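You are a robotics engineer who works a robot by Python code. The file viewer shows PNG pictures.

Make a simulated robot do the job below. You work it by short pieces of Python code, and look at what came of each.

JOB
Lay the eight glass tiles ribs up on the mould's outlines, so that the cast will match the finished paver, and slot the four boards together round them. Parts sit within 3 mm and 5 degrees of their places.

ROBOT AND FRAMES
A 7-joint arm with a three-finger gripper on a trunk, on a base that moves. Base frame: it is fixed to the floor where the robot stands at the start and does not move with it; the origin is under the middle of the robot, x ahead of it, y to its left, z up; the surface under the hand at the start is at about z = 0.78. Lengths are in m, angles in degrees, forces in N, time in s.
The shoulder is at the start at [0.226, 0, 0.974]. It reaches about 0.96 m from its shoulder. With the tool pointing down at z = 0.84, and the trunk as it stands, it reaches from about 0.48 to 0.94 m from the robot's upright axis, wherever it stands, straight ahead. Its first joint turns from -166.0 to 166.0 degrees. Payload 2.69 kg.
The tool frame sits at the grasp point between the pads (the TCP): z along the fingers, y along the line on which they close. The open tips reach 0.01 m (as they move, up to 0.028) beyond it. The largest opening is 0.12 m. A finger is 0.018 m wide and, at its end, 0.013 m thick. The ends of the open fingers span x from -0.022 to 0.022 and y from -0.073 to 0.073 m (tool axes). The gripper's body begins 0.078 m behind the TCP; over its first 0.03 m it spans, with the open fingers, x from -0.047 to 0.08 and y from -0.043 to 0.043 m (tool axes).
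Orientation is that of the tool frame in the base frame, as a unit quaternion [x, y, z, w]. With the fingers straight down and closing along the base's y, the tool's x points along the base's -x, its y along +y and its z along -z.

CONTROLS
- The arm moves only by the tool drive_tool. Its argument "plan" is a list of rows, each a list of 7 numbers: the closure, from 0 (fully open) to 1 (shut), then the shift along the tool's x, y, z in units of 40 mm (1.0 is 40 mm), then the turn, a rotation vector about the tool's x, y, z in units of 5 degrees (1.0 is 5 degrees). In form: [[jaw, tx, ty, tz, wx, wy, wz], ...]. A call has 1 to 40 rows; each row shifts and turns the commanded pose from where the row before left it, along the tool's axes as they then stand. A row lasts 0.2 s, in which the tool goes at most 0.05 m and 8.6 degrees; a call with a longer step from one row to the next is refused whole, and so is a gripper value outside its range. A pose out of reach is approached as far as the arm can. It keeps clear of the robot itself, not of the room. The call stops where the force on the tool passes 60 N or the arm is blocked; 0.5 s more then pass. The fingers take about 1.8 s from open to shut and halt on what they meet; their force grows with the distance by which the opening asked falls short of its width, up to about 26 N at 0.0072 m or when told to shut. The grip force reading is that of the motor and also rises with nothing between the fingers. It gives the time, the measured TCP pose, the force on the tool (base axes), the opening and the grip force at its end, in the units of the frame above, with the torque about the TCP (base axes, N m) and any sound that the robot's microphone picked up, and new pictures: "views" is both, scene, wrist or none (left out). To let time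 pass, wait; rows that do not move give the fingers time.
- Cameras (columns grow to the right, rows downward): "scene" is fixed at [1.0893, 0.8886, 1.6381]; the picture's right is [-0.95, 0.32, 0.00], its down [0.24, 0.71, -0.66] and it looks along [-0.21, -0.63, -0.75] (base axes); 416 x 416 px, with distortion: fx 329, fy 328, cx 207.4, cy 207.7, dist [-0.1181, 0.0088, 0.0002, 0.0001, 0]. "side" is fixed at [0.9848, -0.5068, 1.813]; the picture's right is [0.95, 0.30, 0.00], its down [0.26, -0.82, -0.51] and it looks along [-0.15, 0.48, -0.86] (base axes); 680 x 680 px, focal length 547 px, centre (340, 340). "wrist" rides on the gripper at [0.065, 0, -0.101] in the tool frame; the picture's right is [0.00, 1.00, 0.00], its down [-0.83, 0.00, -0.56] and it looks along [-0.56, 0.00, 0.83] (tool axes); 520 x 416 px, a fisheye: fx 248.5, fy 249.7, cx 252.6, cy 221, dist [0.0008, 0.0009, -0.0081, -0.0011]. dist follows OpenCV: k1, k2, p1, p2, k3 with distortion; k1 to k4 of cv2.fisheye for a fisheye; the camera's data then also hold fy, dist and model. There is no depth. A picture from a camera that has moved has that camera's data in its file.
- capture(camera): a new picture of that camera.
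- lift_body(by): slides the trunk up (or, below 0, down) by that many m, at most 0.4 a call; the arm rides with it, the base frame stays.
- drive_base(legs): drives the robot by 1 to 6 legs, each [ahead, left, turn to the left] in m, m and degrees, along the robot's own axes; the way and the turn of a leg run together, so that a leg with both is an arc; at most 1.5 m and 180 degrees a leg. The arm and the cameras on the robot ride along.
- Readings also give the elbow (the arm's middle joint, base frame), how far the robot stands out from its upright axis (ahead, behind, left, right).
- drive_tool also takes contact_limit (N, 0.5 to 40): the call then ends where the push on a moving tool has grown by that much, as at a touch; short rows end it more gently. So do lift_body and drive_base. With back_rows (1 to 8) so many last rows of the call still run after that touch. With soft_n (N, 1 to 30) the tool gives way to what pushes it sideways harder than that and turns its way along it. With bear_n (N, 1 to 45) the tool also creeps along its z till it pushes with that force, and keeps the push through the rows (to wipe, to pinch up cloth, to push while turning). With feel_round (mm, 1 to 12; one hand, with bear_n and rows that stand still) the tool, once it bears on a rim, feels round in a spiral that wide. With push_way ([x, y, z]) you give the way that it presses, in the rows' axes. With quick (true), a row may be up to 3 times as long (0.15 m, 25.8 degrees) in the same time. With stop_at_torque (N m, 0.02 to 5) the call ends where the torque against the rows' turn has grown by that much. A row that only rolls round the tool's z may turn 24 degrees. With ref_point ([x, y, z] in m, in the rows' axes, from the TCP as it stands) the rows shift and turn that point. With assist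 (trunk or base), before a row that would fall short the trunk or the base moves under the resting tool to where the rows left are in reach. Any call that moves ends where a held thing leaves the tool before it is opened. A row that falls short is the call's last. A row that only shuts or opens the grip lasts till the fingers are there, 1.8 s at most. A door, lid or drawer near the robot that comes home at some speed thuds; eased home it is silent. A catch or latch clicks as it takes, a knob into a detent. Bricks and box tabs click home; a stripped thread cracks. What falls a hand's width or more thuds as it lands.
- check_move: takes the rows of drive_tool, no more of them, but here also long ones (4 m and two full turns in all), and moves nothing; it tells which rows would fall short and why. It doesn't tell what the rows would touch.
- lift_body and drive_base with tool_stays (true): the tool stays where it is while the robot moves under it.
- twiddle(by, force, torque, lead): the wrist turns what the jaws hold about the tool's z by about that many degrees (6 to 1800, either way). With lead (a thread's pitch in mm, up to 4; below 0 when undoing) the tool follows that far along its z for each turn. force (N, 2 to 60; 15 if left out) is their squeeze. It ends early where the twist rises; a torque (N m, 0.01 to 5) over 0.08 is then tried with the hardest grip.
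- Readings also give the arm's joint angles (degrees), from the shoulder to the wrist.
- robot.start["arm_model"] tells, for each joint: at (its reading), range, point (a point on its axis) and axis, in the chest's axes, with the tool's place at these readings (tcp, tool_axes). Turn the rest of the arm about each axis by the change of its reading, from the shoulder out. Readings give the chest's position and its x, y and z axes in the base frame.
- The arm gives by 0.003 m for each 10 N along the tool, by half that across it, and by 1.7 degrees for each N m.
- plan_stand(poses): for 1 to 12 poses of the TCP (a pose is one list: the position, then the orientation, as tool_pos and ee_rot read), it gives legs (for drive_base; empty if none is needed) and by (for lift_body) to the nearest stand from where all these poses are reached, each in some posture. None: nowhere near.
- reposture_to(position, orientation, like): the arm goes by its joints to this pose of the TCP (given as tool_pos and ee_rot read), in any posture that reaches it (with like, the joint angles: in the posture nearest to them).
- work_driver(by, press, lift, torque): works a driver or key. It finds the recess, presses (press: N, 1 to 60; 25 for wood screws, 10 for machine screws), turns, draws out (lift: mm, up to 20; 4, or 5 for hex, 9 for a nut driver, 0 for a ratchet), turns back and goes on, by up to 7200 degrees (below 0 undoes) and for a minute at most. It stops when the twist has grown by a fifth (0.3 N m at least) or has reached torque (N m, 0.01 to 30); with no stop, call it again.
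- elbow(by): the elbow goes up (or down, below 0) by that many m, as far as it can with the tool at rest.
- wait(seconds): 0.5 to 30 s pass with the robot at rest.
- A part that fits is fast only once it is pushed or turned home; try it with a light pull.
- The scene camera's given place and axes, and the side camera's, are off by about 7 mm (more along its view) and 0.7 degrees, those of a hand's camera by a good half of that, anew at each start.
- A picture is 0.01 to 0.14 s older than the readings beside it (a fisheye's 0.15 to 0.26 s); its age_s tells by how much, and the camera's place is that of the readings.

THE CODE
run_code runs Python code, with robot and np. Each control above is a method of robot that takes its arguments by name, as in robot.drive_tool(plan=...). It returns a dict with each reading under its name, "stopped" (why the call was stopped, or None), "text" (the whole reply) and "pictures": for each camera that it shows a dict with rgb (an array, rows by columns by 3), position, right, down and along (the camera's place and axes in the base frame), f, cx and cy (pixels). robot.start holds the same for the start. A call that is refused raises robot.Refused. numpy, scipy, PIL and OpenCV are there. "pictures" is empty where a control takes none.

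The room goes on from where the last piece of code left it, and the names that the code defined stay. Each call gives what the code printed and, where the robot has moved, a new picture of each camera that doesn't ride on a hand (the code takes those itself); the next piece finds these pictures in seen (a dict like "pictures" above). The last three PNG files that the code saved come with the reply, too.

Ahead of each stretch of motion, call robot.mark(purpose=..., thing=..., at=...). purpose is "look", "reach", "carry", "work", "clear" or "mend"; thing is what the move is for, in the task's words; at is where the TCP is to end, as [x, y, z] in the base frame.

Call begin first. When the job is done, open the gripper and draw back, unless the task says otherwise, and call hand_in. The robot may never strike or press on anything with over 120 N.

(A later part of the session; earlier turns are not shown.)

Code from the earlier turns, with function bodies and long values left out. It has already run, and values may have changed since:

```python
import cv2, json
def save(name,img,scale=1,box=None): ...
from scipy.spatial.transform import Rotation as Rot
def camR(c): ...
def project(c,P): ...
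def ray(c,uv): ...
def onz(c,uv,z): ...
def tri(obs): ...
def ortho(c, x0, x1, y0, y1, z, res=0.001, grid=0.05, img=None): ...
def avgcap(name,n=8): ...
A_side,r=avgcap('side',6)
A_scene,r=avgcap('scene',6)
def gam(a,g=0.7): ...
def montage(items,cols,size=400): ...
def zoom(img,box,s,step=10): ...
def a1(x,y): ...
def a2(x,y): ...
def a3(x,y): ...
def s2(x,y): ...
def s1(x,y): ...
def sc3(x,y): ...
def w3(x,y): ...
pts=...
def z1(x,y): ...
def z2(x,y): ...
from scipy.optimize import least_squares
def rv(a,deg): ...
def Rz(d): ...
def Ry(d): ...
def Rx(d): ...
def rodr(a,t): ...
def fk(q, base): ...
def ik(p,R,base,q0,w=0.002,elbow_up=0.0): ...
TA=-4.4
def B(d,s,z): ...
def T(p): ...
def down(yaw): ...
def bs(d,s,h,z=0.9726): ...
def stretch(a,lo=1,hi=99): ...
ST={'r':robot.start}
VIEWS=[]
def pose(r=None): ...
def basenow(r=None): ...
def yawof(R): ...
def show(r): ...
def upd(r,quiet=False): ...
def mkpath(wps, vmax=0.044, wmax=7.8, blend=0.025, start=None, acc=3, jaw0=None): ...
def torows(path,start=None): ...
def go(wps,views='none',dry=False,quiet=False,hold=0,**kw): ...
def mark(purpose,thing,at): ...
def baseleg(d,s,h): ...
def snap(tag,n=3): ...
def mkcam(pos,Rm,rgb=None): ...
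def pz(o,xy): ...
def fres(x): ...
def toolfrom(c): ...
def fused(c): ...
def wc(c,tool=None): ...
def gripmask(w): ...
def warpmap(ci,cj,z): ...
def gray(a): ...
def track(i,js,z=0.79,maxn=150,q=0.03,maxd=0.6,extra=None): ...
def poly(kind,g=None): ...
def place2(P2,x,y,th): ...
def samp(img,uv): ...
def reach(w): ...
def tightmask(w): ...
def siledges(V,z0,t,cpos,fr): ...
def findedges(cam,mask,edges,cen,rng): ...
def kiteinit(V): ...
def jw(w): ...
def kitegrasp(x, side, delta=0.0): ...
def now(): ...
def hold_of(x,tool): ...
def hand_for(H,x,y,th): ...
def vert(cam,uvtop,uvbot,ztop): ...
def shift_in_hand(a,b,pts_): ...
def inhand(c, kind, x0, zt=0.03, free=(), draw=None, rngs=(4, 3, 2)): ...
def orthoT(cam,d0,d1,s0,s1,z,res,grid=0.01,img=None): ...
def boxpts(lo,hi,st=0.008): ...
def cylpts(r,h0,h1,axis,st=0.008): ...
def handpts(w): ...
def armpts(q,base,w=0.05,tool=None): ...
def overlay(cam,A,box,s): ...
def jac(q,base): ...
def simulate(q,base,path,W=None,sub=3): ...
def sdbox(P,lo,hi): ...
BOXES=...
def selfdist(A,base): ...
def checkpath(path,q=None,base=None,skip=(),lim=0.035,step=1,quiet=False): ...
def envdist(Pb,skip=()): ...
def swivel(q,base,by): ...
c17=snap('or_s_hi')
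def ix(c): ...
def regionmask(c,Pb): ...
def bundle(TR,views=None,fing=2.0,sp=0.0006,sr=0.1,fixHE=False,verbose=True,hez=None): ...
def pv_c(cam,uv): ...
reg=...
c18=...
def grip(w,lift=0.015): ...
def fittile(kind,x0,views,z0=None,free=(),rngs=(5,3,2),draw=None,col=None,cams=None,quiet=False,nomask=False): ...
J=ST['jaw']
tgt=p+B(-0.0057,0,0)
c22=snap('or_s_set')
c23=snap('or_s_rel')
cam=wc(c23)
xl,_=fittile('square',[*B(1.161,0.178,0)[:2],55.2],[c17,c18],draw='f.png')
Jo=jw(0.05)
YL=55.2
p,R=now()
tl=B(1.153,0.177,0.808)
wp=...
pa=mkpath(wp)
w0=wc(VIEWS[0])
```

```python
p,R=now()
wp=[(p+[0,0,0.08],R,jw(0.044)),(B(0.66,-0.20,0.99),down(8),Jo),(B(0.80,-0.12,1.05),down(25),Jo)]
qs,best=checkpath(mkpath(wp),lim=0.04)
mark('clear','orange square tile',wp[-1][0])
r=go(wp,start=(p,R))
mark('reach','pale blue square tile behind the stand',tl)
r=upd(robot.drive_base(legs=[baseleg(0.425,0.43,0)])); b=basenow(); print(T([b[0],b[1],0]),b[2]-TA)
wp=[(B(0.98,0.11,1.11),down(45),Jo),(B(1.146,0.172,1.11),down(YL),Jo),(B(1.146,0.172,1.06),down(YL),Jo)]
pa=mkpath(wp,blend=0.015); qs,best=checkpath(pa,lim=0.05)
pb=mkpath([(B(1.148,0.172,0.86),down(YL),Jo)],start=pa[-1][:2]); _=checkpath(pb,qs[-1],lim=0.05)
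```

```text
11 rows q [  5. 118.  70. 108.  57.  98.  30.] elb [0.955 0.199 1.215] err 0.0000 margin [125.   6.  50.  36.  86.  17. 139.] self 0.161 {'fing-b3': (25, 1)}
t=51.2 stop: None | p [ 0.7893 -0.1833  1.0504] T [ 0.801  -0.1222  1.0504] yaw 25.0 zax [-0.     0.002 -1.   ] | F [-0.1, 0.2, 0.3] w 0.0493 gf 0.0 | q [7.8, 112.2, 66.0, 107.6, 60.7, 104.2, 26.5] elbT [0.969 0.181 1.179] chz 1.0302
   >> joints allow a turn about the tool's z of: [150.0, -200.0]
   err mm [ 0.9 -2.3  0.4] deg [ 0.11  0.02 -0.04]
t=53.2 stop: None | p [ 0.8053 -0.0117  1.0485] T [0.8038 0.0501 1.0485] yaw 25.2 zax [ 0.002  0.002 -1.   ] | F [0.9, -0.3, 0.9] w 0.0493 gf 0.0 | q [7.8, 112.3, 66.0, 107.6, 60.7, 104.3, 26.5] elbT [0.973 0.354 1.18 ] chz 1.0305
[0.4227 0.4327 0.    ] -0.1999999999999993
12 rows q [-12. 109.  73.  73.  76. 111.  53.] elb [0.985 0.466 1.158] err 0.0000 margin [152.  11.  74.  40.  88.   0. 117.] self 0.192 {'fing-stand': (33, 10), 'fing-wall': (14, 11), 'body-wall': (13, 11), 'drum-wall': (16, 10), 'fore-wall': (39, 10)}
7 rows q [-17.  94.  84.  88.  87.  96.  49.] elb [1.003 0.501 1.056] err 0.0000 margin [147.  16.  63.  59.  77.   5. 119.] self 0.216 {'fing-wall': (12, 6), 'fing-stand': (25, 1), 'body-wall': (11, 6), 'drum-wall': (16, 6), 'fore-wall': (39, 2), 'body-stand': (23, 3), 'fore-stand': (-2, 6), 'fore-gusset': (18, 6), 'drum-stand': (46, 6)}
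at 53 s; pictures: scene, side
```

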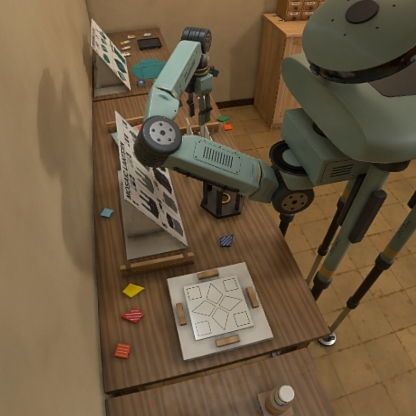

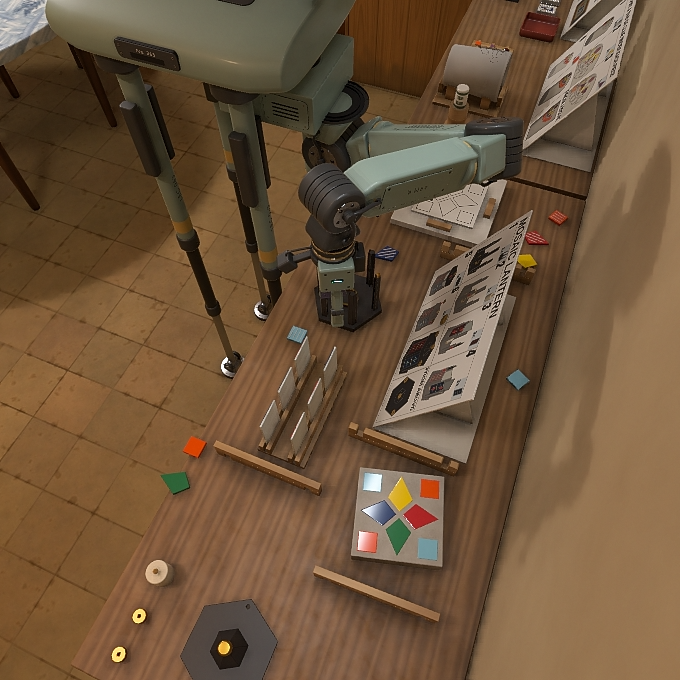

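```python
wp=[(B(0.98,0.11,1.11),down(45),Jo),(B(1.143,0.172,1.115),down(YL),Jo),(B(1.143,0.172,0.905),down(YL),Jo)]
pk=dict(blend=0.018,vmax=0.04)
qs,best=checkpath(mkpath(wp,**pk),lim=0.04)
if min(v[0] for v in best.values())>0.01:
    r=go(wp,start=now(),hold=2,**pk)
    c24=snap('lb_s_hi')
    xl,_=fittile('square',xl,[c24],draw='f.png')
    save('w1.png',gam(c24['rgb']),2)
    cam=wc(c24); cam['rgb']=gam(cam['rgb'])
    save('w2.png',orthoT(cam,1.08,1.24,0.02,0.32,0.783,0.00025,0.01))
```

```text
17 rows q [-17.  98.  82.  87.  83.  98.  48.] elb [1.    0.499 1.083] err 0.0000 margin [147.  10.  65.  40.  81.   0. 117.] self 0.190 {'fing-stand': (21, 12), 'fing-wall': (17, 16), 'body-wall': (16, 16), 'drum-wall': (19, 11), 'body-stand': (18, 14), 'fore-stand': (23, 16)}
t=57.1 stop: None | p [1.1535 0.0869 0.9035] T [1.1434 0.1751 0.9035] yaw 55.4 zax [ 0.001  0.003 -1.   ] | F [-0.4, -0.2, -0.8] w 0.0493 gf 0.1 | q [-17.3, 99.2, 83.6, 88.1, 81.1, 96.7, 48.4] elbT [0.999 0.503 1.091] chz 1.0313
   >> mean force: [0.02, -0.13, -0.61]
   >> joints allow a turn about the tool's z of: [120.0, -230.0]
   err mm [ 0.7  3.1 -1.5] deg [ 0.15 -0.05  0.24]
square xy [1.1716 0.0864] T [1.1615 0.176 ] th 54.23 {} bias 0.34 n [[12, 12, 12, 12]] rms 0.18
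at 57 s; pictures: scene, side, f.png, w1.png, w2.png
```

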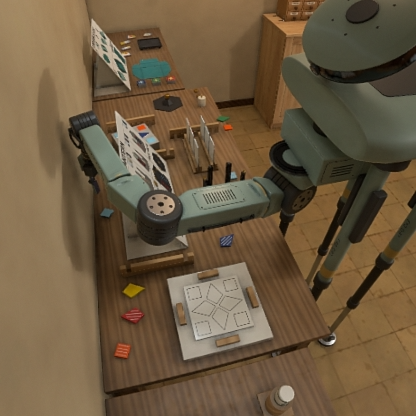

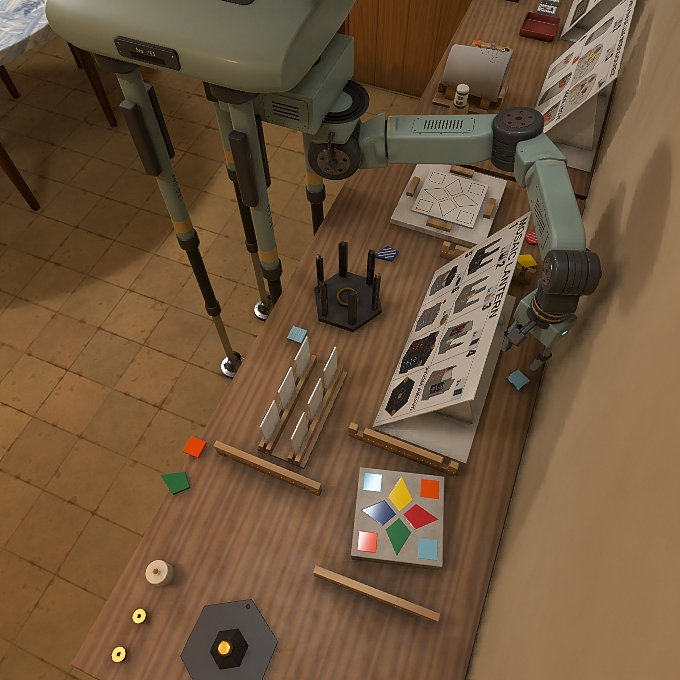

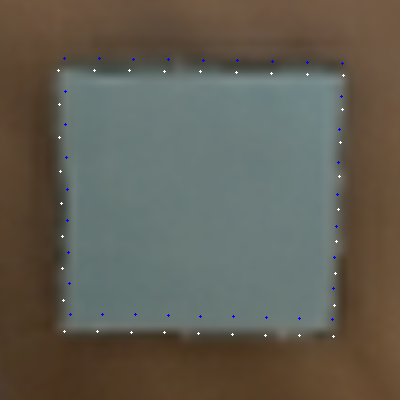

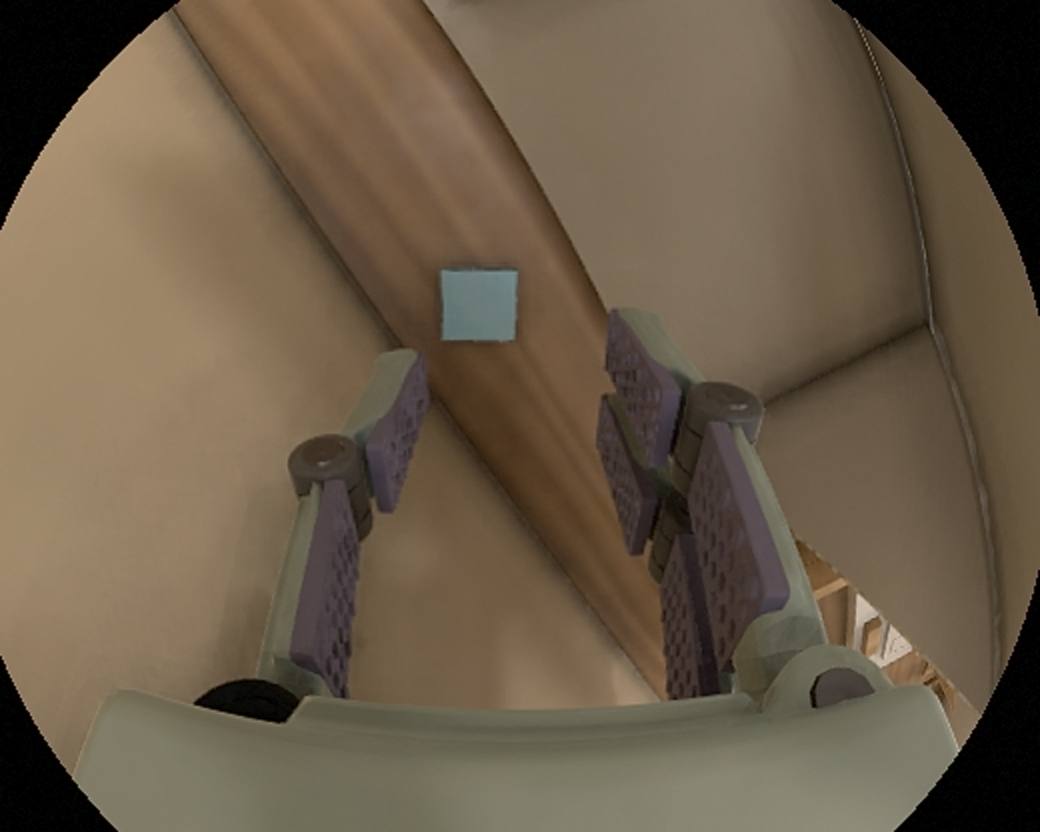

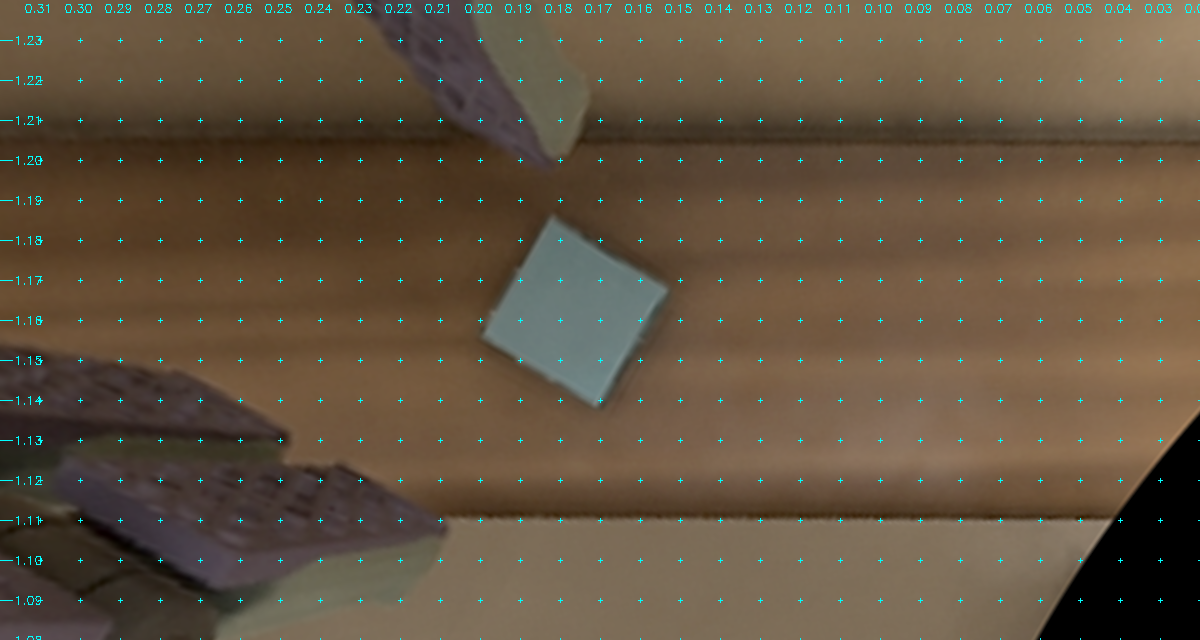

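```python
p0=now()
r=upd(robot.elbow(by=0.115))
Rg=down(xl[2]); tl=np.r_[xl[:2],0.8073]+Rg@[0.004,0.0035,0]; Rg=rv(B(0,1,0),-0.6)@Rg; Jo=jw(0.0465)
wp=[(tl+[0,0,0.04]+B(-0.002,0,0),Rg,Jo),(tl,Rg,Jo)]; pk=dict(vmax=0.02,blend=0.008)
print(T(tl),T(Rg[:,2])); qs,best=checkpath(mkpath(wp,start=p0,**pk),lim=0.04)
if min(v[0] for v in best.values())>0.003:
    r=go(wp,start=p0,hold=2,**pk)
    c25=snap('lb_s_down')
    _=checkpath([(*pose(),Jo)],lim=0.03)
    _=inhand(c25,'square',[0.004,-0.0035,0],zt=0.0245)
    save('w1.png',zoom(gam(c25['rgb']),(170,120,350,260),6))
```

```text
t=58.4 stop: None | p [1.1532 0.0869 0.9037] T [1.1431 0.1751 0.9037] yaw 55.4 zax [ 0.001  0.003 -1.   ] | F [0.5, -0.1, 0.3] w 0.0493 gf 0.1 | q [-14.9, 121.6, 108.0, 88.1, 56.9, 75.9, 56.4] elbT [0.96  0.48  1.209] chz 1.0283
[1.1564 0.1744 0.8073] [ 0.0105  0.     -0.9999]
7 rows q [-12. 114. 115.  88.  64.  68.  56.] elb [0.983 0.471 1.16 ] err 0.0000 margin [149.   3.  32.  59. 100.  39. 115.] self 0.177 {'fing-wall': (6, 6), 'body-wall': (3, 6), 'body-stand': (29, 0), 'drum-wall': (8, 6), 'fore-wall': (32, 6), 'fore-stand': (12, 6), 'drum-stand': (40, 5), 'fore-gusset': (27, 6)}
t=60.2 stop: None | p [1.1659 0.083  0.8079] T [1.1561 0.1722 0.8079] yaw 54.4 zax [ 0.009  0.    -1.   ] | F [0.3, 0.2, -0.1] w 0.0466 gf 0.0 | q [-15.1, 105.4, 104.4, 88.0, 74.2, 76.5, 52.1] elbT [0.995 0.489 1.113] chz 1.0299
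   >> mean force: [0.24, -0.15, 0.46]
   >> joints allow a turn about the tool's z of: [120.0, -230.0]
   err mm [-0.5 -2.2  0.6] deg [0.05 0.09 0.18]
1 rows q [-15. 105. 104.  88.  74.  77.  52.] elb [0.995 0.489 1.116] err 0.0000 margin [149.  19.  43.  59.  90.  38. 120.] self 0.238 {'fing-wall': (6, 0), 'body-wall': (3, 0), 'drum-wall': (9, 0), 'fore-stand': (0, 0), 'fore-gusset': (17, 0)}
square xy [ 0.0051 -0.0025] T [ 0.0053 -0.0021] th -0.01 {} bias 1.53 n [[12, 12, 3, 12]] rms 0.34
at 60 s; pictures: scene, side, w1.png
```

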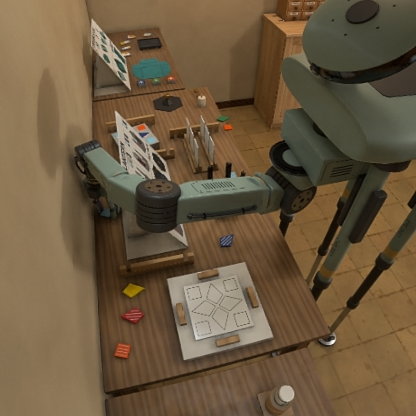

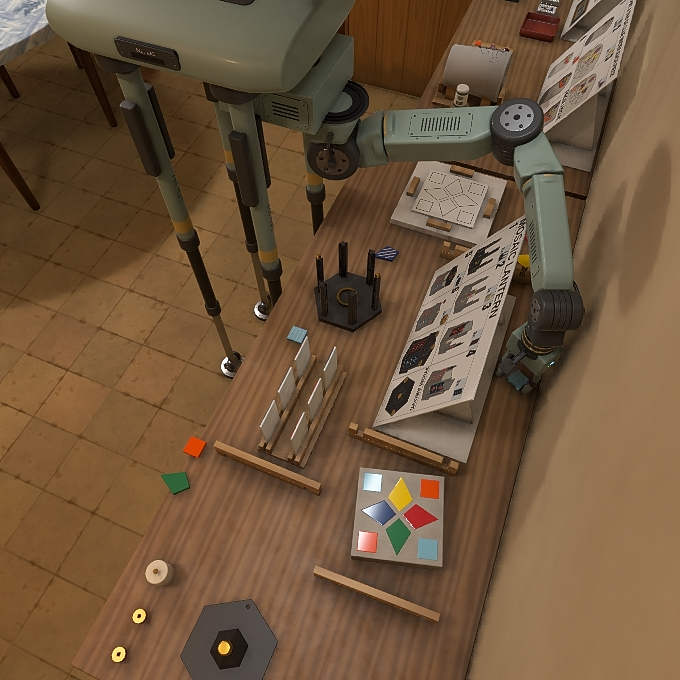

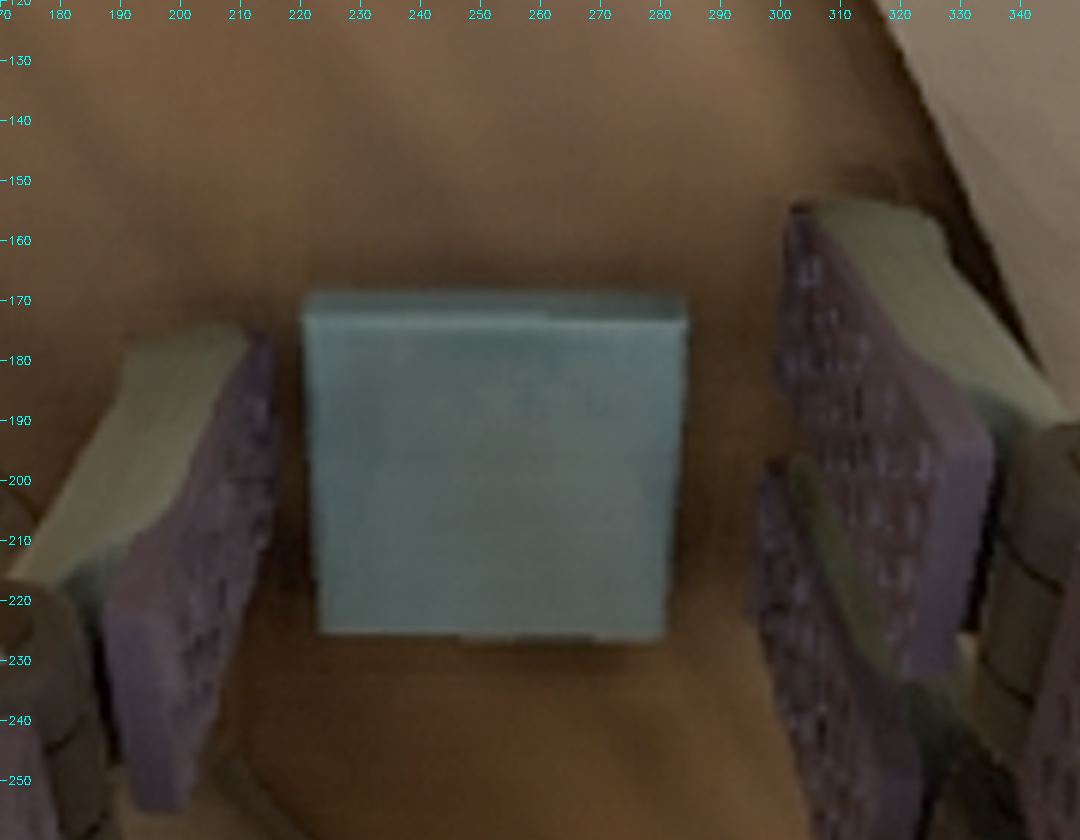

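```python
def lkgray(a,b,pts_,win=15):
    p=np.array(pts_,np.float32).reshape(-1,1,2); q,_,_=cv2.calcOpticalFlowPyrLK(gray(a['rgb']),gray(b['rgb']),p,None,winSize=(win,win),maxLevel=1); return (q-p)[:,0].round(2).tolist()
SK=[(375,424),(473,399),(466,356),(400,397),(450,281)]
S1,_=avgcap('side',2); print('stand px',lkgray(A_side,S1,SK))
Jg=jw(0.031); ST['jaw']=Jg
r=upd(robot.drive_tool(plan=[[Jg,0,0,0.0006/0.04,0,0,0]]+[[Jg,0,0,0,0,0,0]]*2+[[Jg,0,0,-d/0.04,0,0,0] for d in (0.001,0.003,0.007,0.011,0.011,0.007)]+[[Jg,0,0,0,0,0,0]]))
c26=snap('lb_s_lift')
S1,_=avgcap('side',2); print('stand px',lkgray(A_side,S1,SK))
xi,_=inhand(c26,'square',[0.005,0,0],zt=0.0245)
save('w1.png',zoom(gam(c26['rgb']),(170,120,350,260),6))
```

```text
stand px [[-0.09000000357627869, 0.05000000074505806], [0.05000000074505806, 0.11999999731779099], [-0.0, -0.0], [0.0, 0.009999999776482582], [-0.0, 0.0]]
t=62.8 stop: None | p [1.1653 0.0826 0.8468] T [1.1555 0.1718 0.8468] yaw 54.4 zax [ 0.005 -0.002 -1.   ] | F [-0.5, -0.5, 0.4] w 0.034 gf 9.7 | q [-15.6, 108.1, 101.6, 87.5, 71.5, 79.7, 52.8] elbT [0.992 0.49  1.138] chz 1.0299
   >> joints allow a turn about the tool's z of: [120.0, -230.0]
stand px [[-0.10000000149011612, 0.05000000074505806], [0.05000000074505806, 0.11999999731779099], [-0.0, 0.0], [0.009999999776482582, 0.009999999776482582], [-0.009999999776482582, 0.009999999776482582]]
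square xy [ 0.0054 -0.    ] T [0.0054 0.0004] th -0.61 {} bias 1.70 n [[0, 12, 0, 12]] rms 0.19
at 63 s; pictures: scene, side, w1.png
```

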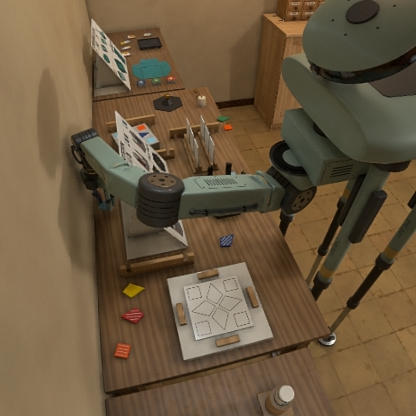

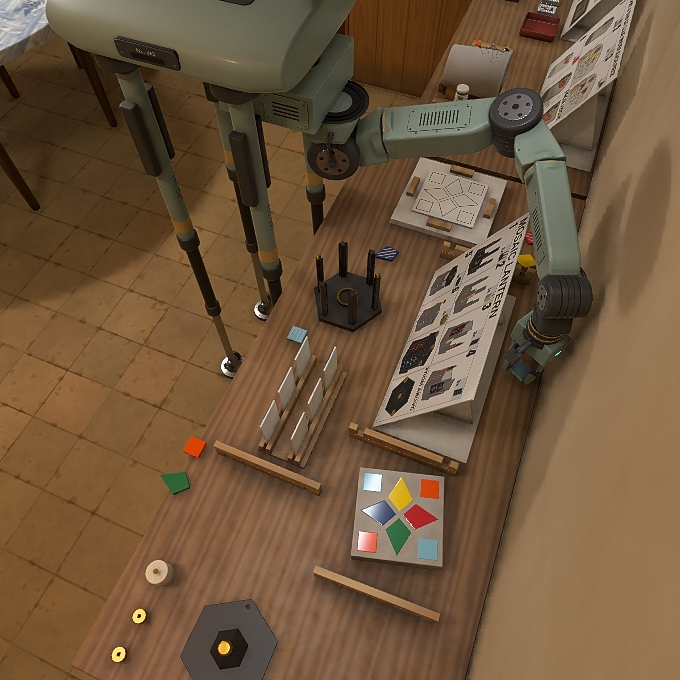

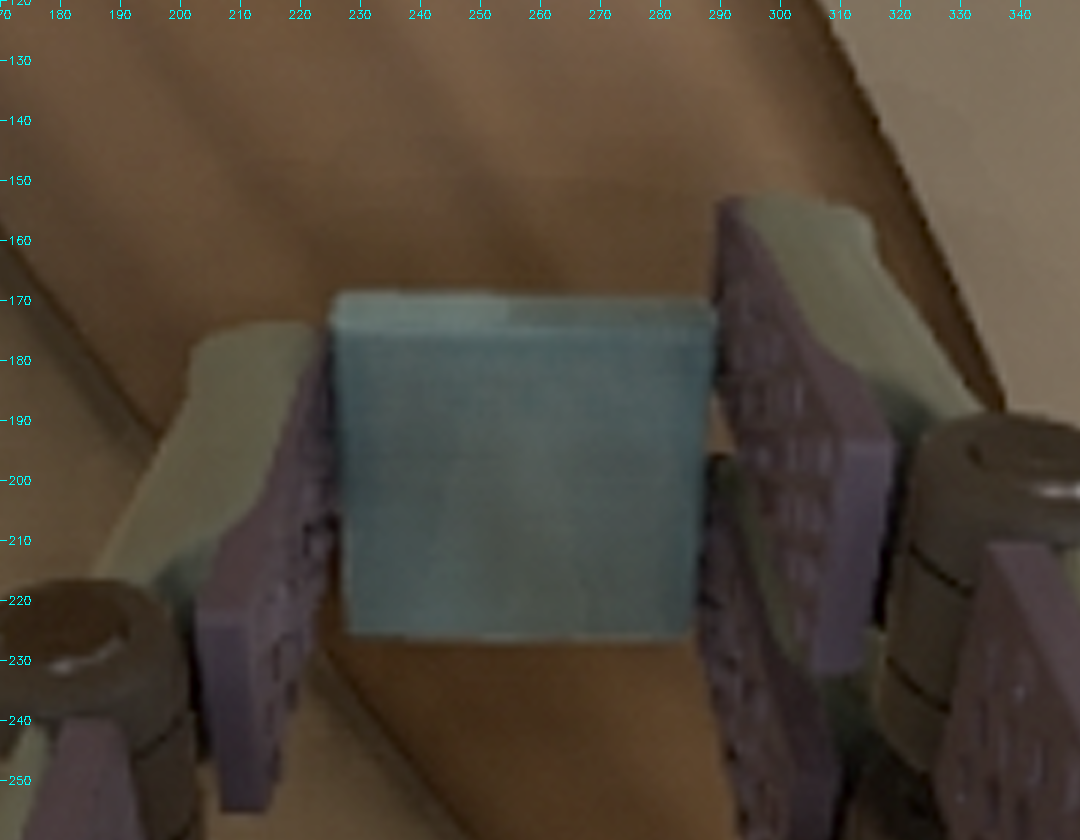

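```python
J=ST['jaw']
wp=[(B(1.145,0.172,0.92),down(54.4),J),(B(1.143,0.172,1.12),down(54.4),J),(B(0.98,0.10,1.11),down(40),J),(B(0.69,-0.09,0.99),down(0),J),(B(0.617,-0.135,0.91),down(TA),J),(B(0.615,-0.135,0.824),down(TA),J)]
pk=dict(blend=0.018,vmax=0.036,acc=4)
qs,best=checkpath(mkpath(wp,**pk),lim=0.04)
mark('carry','pale blue square tile',B(0.606,-0.135,0.808))
r=go(wp,start=now(),hold=2,**pk)
c27=snap('lb_s_edge_hover')
def edgeview(c,s,z=0.78,name='w1.png',d0=0.57,d1=0.67,ds=0.11):
    cam=wc(c); cam['rgb']=gam(cam['rgb']); print('cam',T(cam['position'])); save(name,orthoT(cam,d0,d1,s-ds,s+ds,z,0.0002,0.01))
edgeview(c27,-0.16)
```

```text
32 rows q [ 51. 105. 102.  87.  74.  79.  45.] elb [0.843 0.14  1.117] err 0.0000 margin [113.   0.  45.  50.  90.   8. 112.] self 0.148 {'fing-wall': (10, 0), 'body-wall': (5, 0), 'drum-wall': (9, 0), 'fore-wall': (35, 0), 'fore-stand': (32, 0), 'body-stand': (20, 3), 'fing-stand': (26, 5), 'fing-b3': (38, 31)}
t=69.7 stop: None | p [ 0.6018 -0.1792  0.8234] T [ 0.6138 -0.1325  0.8234] yaw -4.2 zax [ 0.004 -0.004 -1.   ] | F [-0.6, 0.4, 0.2] w 0.034 gf 10.1 | q [49.9, 101.0, 97.2, 88.6, 79.1, 83.1, 42.8] elbT [0.854 0.139 1.095] chz 1.0296
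   >> mean force: [0.05, 0.11, -0.08]
   >> joints allow a turn about the tool's z of: [130.0, -220.0]
   err mm [-1.   2.6 -0.6] deg [-0.24 -0.22  0.16]
cam [ 0.5511 -0.1344  0.9244]
at 70 s; pictures: scene, side, w1.png
```

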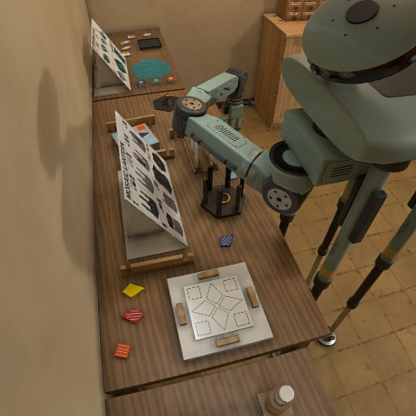

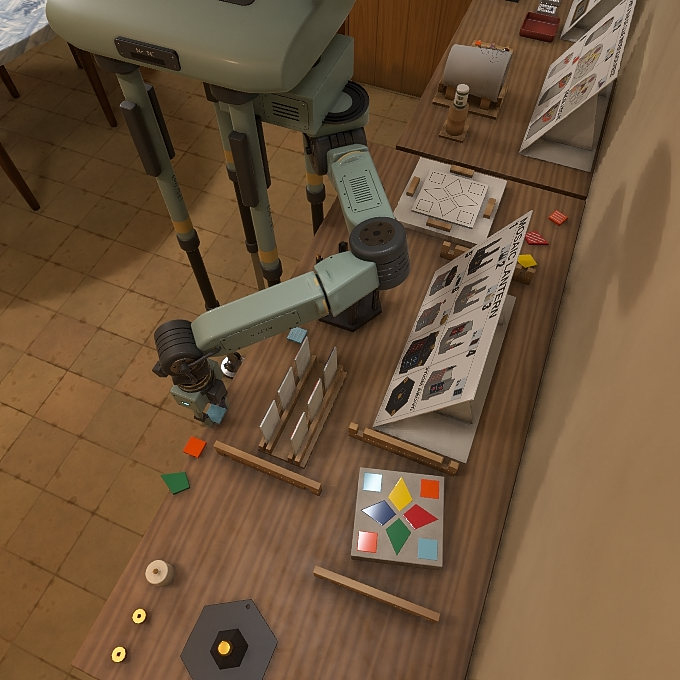

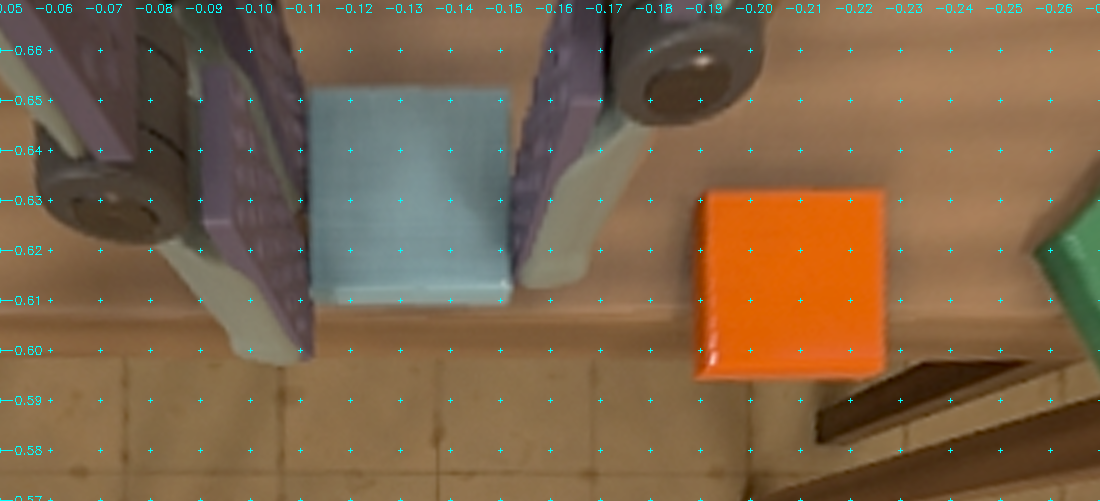

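```python
p,R=now(); tgt=p+B(-0.0087,0,0); tgt[2]=0.8080
r=go([(tgt,down(TA),J)],start=(p,R),vmax=0.008,hold=1)
Jo=jw(0.045)
r=upd(robot.drive_tool(plan=[[Jo,0,0,0,0,0,0]]*2)); ST['jaw']=Jo
c28=snap('lb_s_rel'); edgeview(c28,-0.16)
# register the fixed cameras to the wrist-measured frame
def regcam(c,pairs):
    P=np.array([p for p,_ in pairs]); U=np.array([u for _,u in pairs])
    def mk(x):
        d=dict(c); M=camR(c)@Rot.from_rotvec(x[3:]).as_matrix(); d.update(position=c['position']+x[:3],right=M[0],down=M[1],along=M[2]); return d
    s=least_squares(lambda x:np.r_[(project(mk(x),P)-U).ravel()/0.5,x[:3]/0.007,x[3:]/0.012],np.zeros(6)); print(s.x[:3],np.degrees(s.x[3:]),(project(mk(s.x),P)-U).round(1).tolist()); return mk(s.x)
ptr=B(1.066,-0.038,1.047)
RS=regcam(A_side,[(P,a) for P,a,b in reg]+[(ptr,(473.3,399.3)),(B(1.1514,-0.0475,0.786),(487,475.7))])
RC=regcam(A_scene,[(P,b) for P,a,b in reg if b is not None]+[(ptr,a2(200,243)),(B(1.1514,-0.0475,0.786),a2(126,713))])
C={'sc':RC,'sd':RS}
for k in ('centre','kite_r','kite_n','kite_l','kite_f','stop_r','stop_n','stop_l','stop_f','b1_n','b1_f','or_r','stand_tl'):
    P,e=tri([(C[a],uv) for a,uv in pts[k].items()]); print(k,T(P).round(4),np.round(e,4))
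xr,_=fittile('kite',kiteinit(onz(RC,[a1(145,675),a1(250,612),a1(310,660),a1(245,722)],0.786)),[RC],cams=[RC],rngs=(2,2),col=(150,25,30))
xy_,_=fittile('kite',kiteinit(onz(RC,[a1(317,477),a1(210,436),a1(152,497),a1(212,543)],0.786)),[RC],cams=[RC],rngs=(2,2))
xor,_=fittile('square',[*B(1.149,0.658,0)[:2],-22],[RC],cams=[RC],rngs=(3,2,2),draw='f.png')
```

```text
t=71.0 stop: None | p [ 0.5934 -0.1795  0.8093] T [ 0.6054 -0.1334  0.8093] yaw -4.6 zax [ 0.004 -0.    -1.   ] | F [0.7, 1.3, 3.6] w 0.034 gf 10.4 | q [51.1, 99.8, 98.3, 88.2, 80.0, 82.3, 42.3] elbT [0.845 0.133 1.09 ] chz 1.0297
   >> joints allow a turn about the tool's z of: [130.0, -220.0]
   err mm [ 0.5 -0.9  1.3] deg [-0.01 -0.23 -0.19]
t=72.2 stop: None | p [ 0.5933 -0.1796  0.8093] T [ 0.6053 -0.1336  0.8093] yaw -4.6 zax [ 0.004 -0.    -1.   ] | F [0.3, -0.1, 0.1] w 0.0444 gf 0.0 | q [51.1, 99.9, 98.3, 88.3, 80.0, 82.3, 42.3] elbT [0.845 0.133 1.09 ] chz 1.0296
   >> mean force: [-0.08, 0.17, 0.26]
   >> joints allow a turn about the tool's z of: [130.0, -220.0]
cam [ 0.5431 -0.1356  0.9101]
[-0.0134 -0.0006 -0.0086] [ 0.0772  0.2228 -0.2914] [[-0.1, 0.3], [-0.8, 0.6], [-0.1, 0.1], [0.5, -0.6], [0.5, 0.9], [0.9, -1.1], [-0.6, -0.4], [0.1, -0.4], [-0.5, 0.6]]
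[-0.005   0.0013  0.0061] [-0.0977 -0.7321  0.2671] [[0.1, -0.3], [0.0, 0.0], [-0.4, 0.6], [-0.1, -0.5], [0.5, -0.6], [0.1, 0.6]]
centre [0.883  0.6034 0.8032] [0.0017 0.0017]
kite_r [0.883  0.5336 0.8046] [0.0019 0.0019]
kite_n [0.8117 0.6045 0.8032] [0.0018 0.0018]
kite_l [0.8829 0.6753 0.8023] [0.0012 0.0012]
kite_f [0.9538 0.6044 0.8029] [0.0013 0.0013]
stop_r [0.8836 0.5047 0.8101] [0.0009 0.0009]
stop_n [0.7826 0.6037 0.8071] [0.003 0.003]
stop_l [0.8829 0.706  0.8073] [0.0012 0.0012]
stop_f [0.9825 0.6052 0.8079] [0.0002 0.0002]
b1_n [0.9187 0.4375 0.8258] [0.0007 0.0007]
b1_f [1.1184 0.435  0.8243] [0.0001 0.0001]
or_r [1.1484 0.6598 0.7845] [0.0004 0.0004]
stand_tl [1.0665 0.3819 1.0437] [0.002 0.002]
kite xy [1.1437 0.4854] T [1.1031 0.5717] th -11.19 {} bias 0.88 n [[12, 12, 12, 12]] rms 0.16
kite xy [1.1436 0.4056] T [1.1092 0.4922] th 173.52 {} bias 1.44 n [[12, 12, 12, 12]] rms 0.07
square xy [1.1963 0.5712] T [1.149  0.6613] th -27.63 {} bias 0.92 n [[12, 12, 12, 12]] rms 1.15
at 72 s; pictures: scene, side, w1.png, f.png
```

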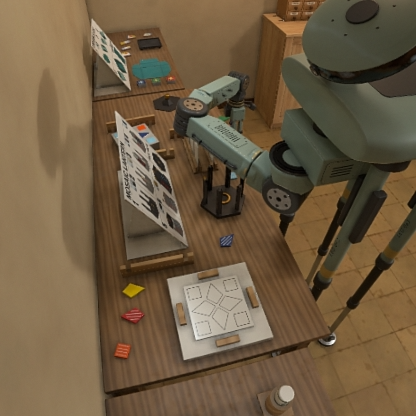

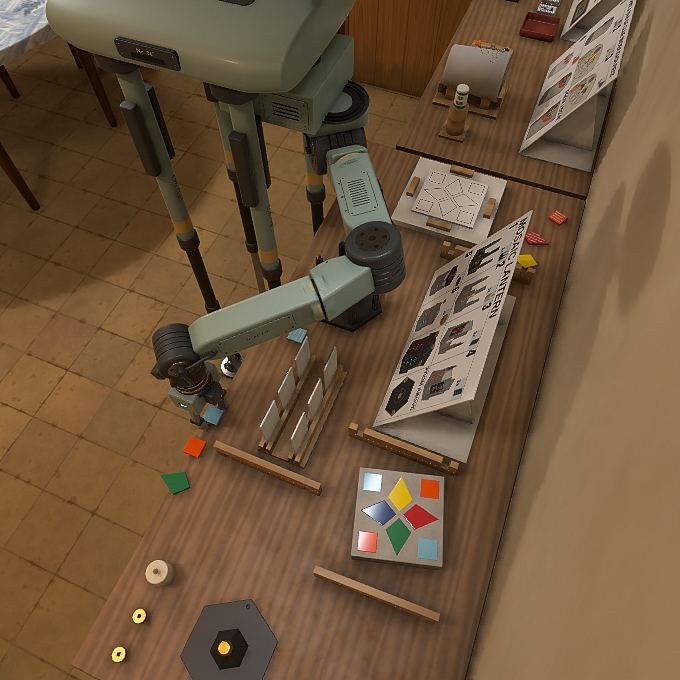

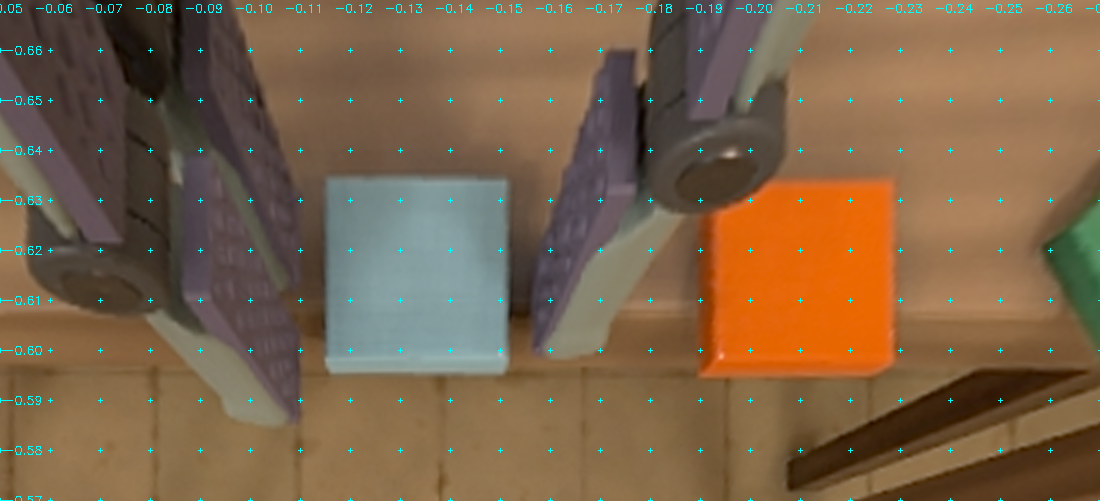

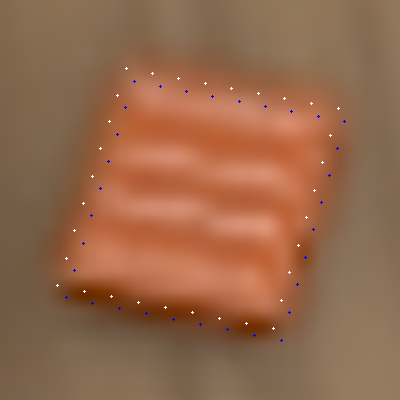

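```python
BOXES.update(b1=([0.911,0.430,0.78],[1.127,0.443,0.826]),mould=([0.765,0.486,0.78],[1.001,0.722,0.803]),lantern=([0.68,0.145,0.78],[0.835,0.295,0.914]),panes=([0.725,-0.16,0.78],[0.82,0.065,0.901]))
xy,yaw=kitegrasp(xr,-1); print(T([*xy,0]),yaw); yaw+=360
p,R=now(); Jo=jw(0.05)
wp=[(p+[0,0,0.09],R,jw(0.045)),(B(0.67,-0.07,0.99),down(15),Jo),(B(0.86,0.20,1.0),down(85),Jo),(B(0.95,0.48,0.98),down(150),Jo),(np.r_[xy,0.91]+B(-0.01,0,0),down(yaw),Jo),([*xy,0.85],down(yaw),Jo)]
qs,best=checkpath(mkpath(wp),lim=0.05)
print(np.array(qs)[::4].round(0))
```

```text
[1.1132 0.5757 0.    ] -162.74761582103062
32 rows q [-71. 102.  91. 106.  78.  86. -57.] elb [0.798 0.753 1.106] err 0.0000 margin [ 84.   5.  50.  11.  85.  17. 115.] self 0.121 {'fing-b3': (45, 0), 'body-wall': (11, 31), 'drum-wall': (46, 31)}
[[ 51. 101.  97.  88.  79.  84.  43.]
 [ 41. 112.  87.  92.  68.  92.  33.]
 [ 16. 118.  77. 111.  59.  91.   7.]
 [-14. 119.  68. 125.  54.  89. -11.]
 [-42. 115.  61. 133.  52.  92. -23.]
 [-69. 109.  59. 136.  55.  96. -30.]
 [-80. 107.  69. 127.  64.  96. -38.]
 [-74. 107.  83. 109.  72.  91. -53.]]
at 72 s; pictures: none, as the robot has not moved
```

```python
mark('reach','red kite tile',[*xy,0.808])
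r=go(wp,start=(p,R),hold=2)
c29=snap('red_lo')
xr,_=fittile('kite',xr,[c29],draw='f.png',rngs=(7,4,2),col=(140,20,25))
save('w1.png',gam(c29['rgb']),2)
```

```text
t=79.1 stop: None | p [1.1537 0.4871 0.849 ] T [1.1129 0.5742 0.849 ] yaw -162.9 zax [-0.004  0.001 -1.   ] | F [-0.6, 0.2, 0.2] w 0.0494 gf 0.1 | q [-70.7, 99.7, 89.6, 106.0, 80.4, 88.0, -56.6] elbT [0.798 0.755 1.09 ] chz 1.0321
   >> mean force: [0.61, -0.49, -0.04]
   >> joints allow a turn about the tool's z of: [230.0, -120.0]
   err mm [-0.3 -1.5 -1. ] deg [ 0.08  0.24 -0.12]
kite xy [1.147  0.4806] T [1.1067 0.5672] th -12.48 {} bias 0.92 n [[12, 12, 12, 12]] rms 0.20
at 79 s; pictures: scene, side, f.png, w1.png
```

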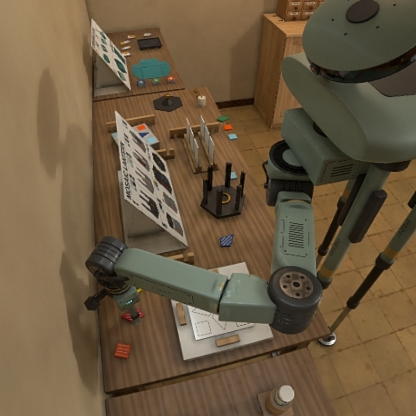

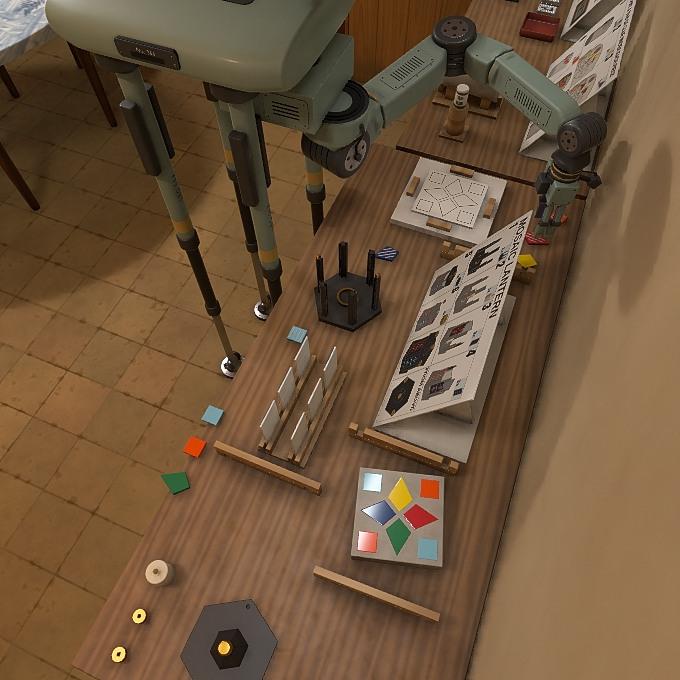

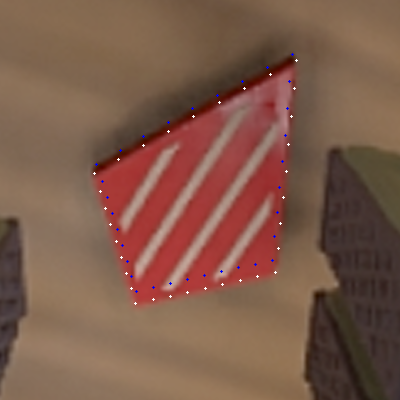

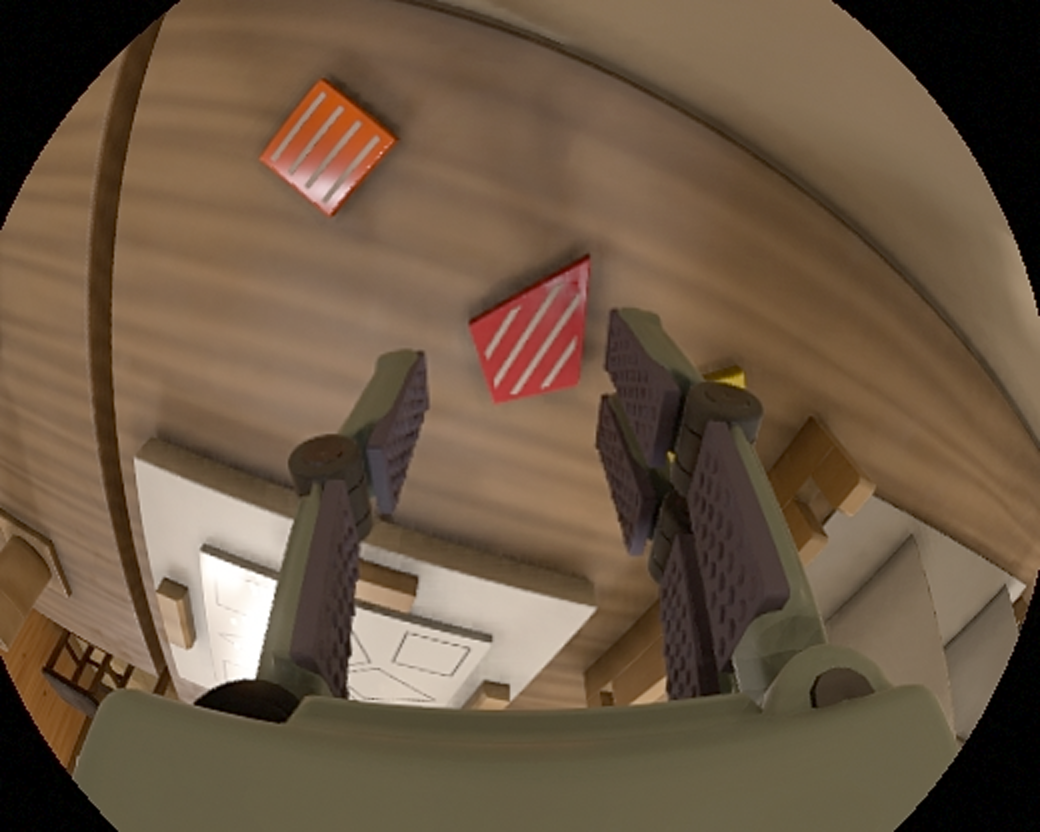

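```python
def land_grip(xy,yaw,wopen,wclose,z=0.807,lift=0.02,tag='g'):
    p,R=now(); Jo=jw(wopen)
    wp=[([*xy,z+0.014],down(yaw),Jo),([*xy,z],down(yaw),Jo)]
    r=go(wp,start=(p,R),vmax=0.016,blend=0.004,hold=2)
    fz=r['mean force'][2]; c=snap(tag+'_down')
    if fz>7: print('unexpected force, not gripping'); return r,c
    dz=float(np.clip((2.2-fz)*0.0003+(0.0005 if fz<0.6 else 0),-0.001,0.0012))
    Jg=jw(wclose); ST['jaw']=Jg; k=lift/0.015
    r=upd(robot.drive_tool(plan=[[Jg,0,0,dz/0.04,0,0,0]]+[[Jg,0,0,0,0,0,0]]*2+[[Jg,0,0,-d*k/0.04,0,0,0] for d in (0.0008,0.002,0.004,0.005,0.0032)]+[[Jg,0,0,0,0,0,0]]))
    return r,snap(tag+'_lift')
xy,yaw=kitegrasp(xr,-1)
_=checkpath([(np.r_[xy,0.808],down(yaw),jw(0.049))],lim=0.03)
r,c30=land_grip(xy,yaw,0.049,0.0373,tag='red')
xi,_=inhand(c30,'kite',[0.009,0,151.5],zt=0.0245,draw='f.png')
save('w1.png',zoom(gam(c30['rgb']),(170,120,350,260),6))
```

```text
1 rows q [-70.  97.  93. 106.  84.  85. -57.] elb [0.807 0.755 1.072] err 0.0000 margin [ 94.  27.  54.  41.  80.  30. 115.] self 0.202 {'body-wall': (7, 0)}
t=80.6 stop: None | p [1.1586 0.4829 0.8072] T [1.1181 0.5704 0.8072] yaw -163.8 zax [-0.002 -0.    -1.   ] | F [0.2, 0.4, 4.6] w 0.0492 gf 0.0 | q [-69.6, 96.9, 93.5, 106.2, 84.3, 84.8, -56.6] elbT [0.808 0.755 1.075] chz 1.0322
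   >> mean force: [-0.64, -0.22, 5.46]
   >> joints allow a turn about the tool's z of: [220.0, -120.0]
   err mm [ 1.2 -0.7  0.2] deg [-0.02  0.11  0.24]
t=82.8 stop: None | p [1.1583 0.4823 0.8275] T [1.1179 0.5697 0.8275] yaw -163.9 zax [ 0.002  0.    -1.   ] | F [-0.1, 0.3, 0.5] w 0.0404 gf 8.1 | q [-69.8, 98.4, 91.7, 106.3, 82.5, 86.0, -56.5] elbT [0.803 0.75  1.084] chz 1.032
   >> joints allow a turn about the tool's z of: [220.0, -120.0]
kite xy [0.0107 0.0008] T [0.0106 0.0016] th 151.43 {} bias 1.58 n [[12, 9, 12, 0]] rms 0.16
at 83 s; pictures: scene, side, f.png, w1.png
```

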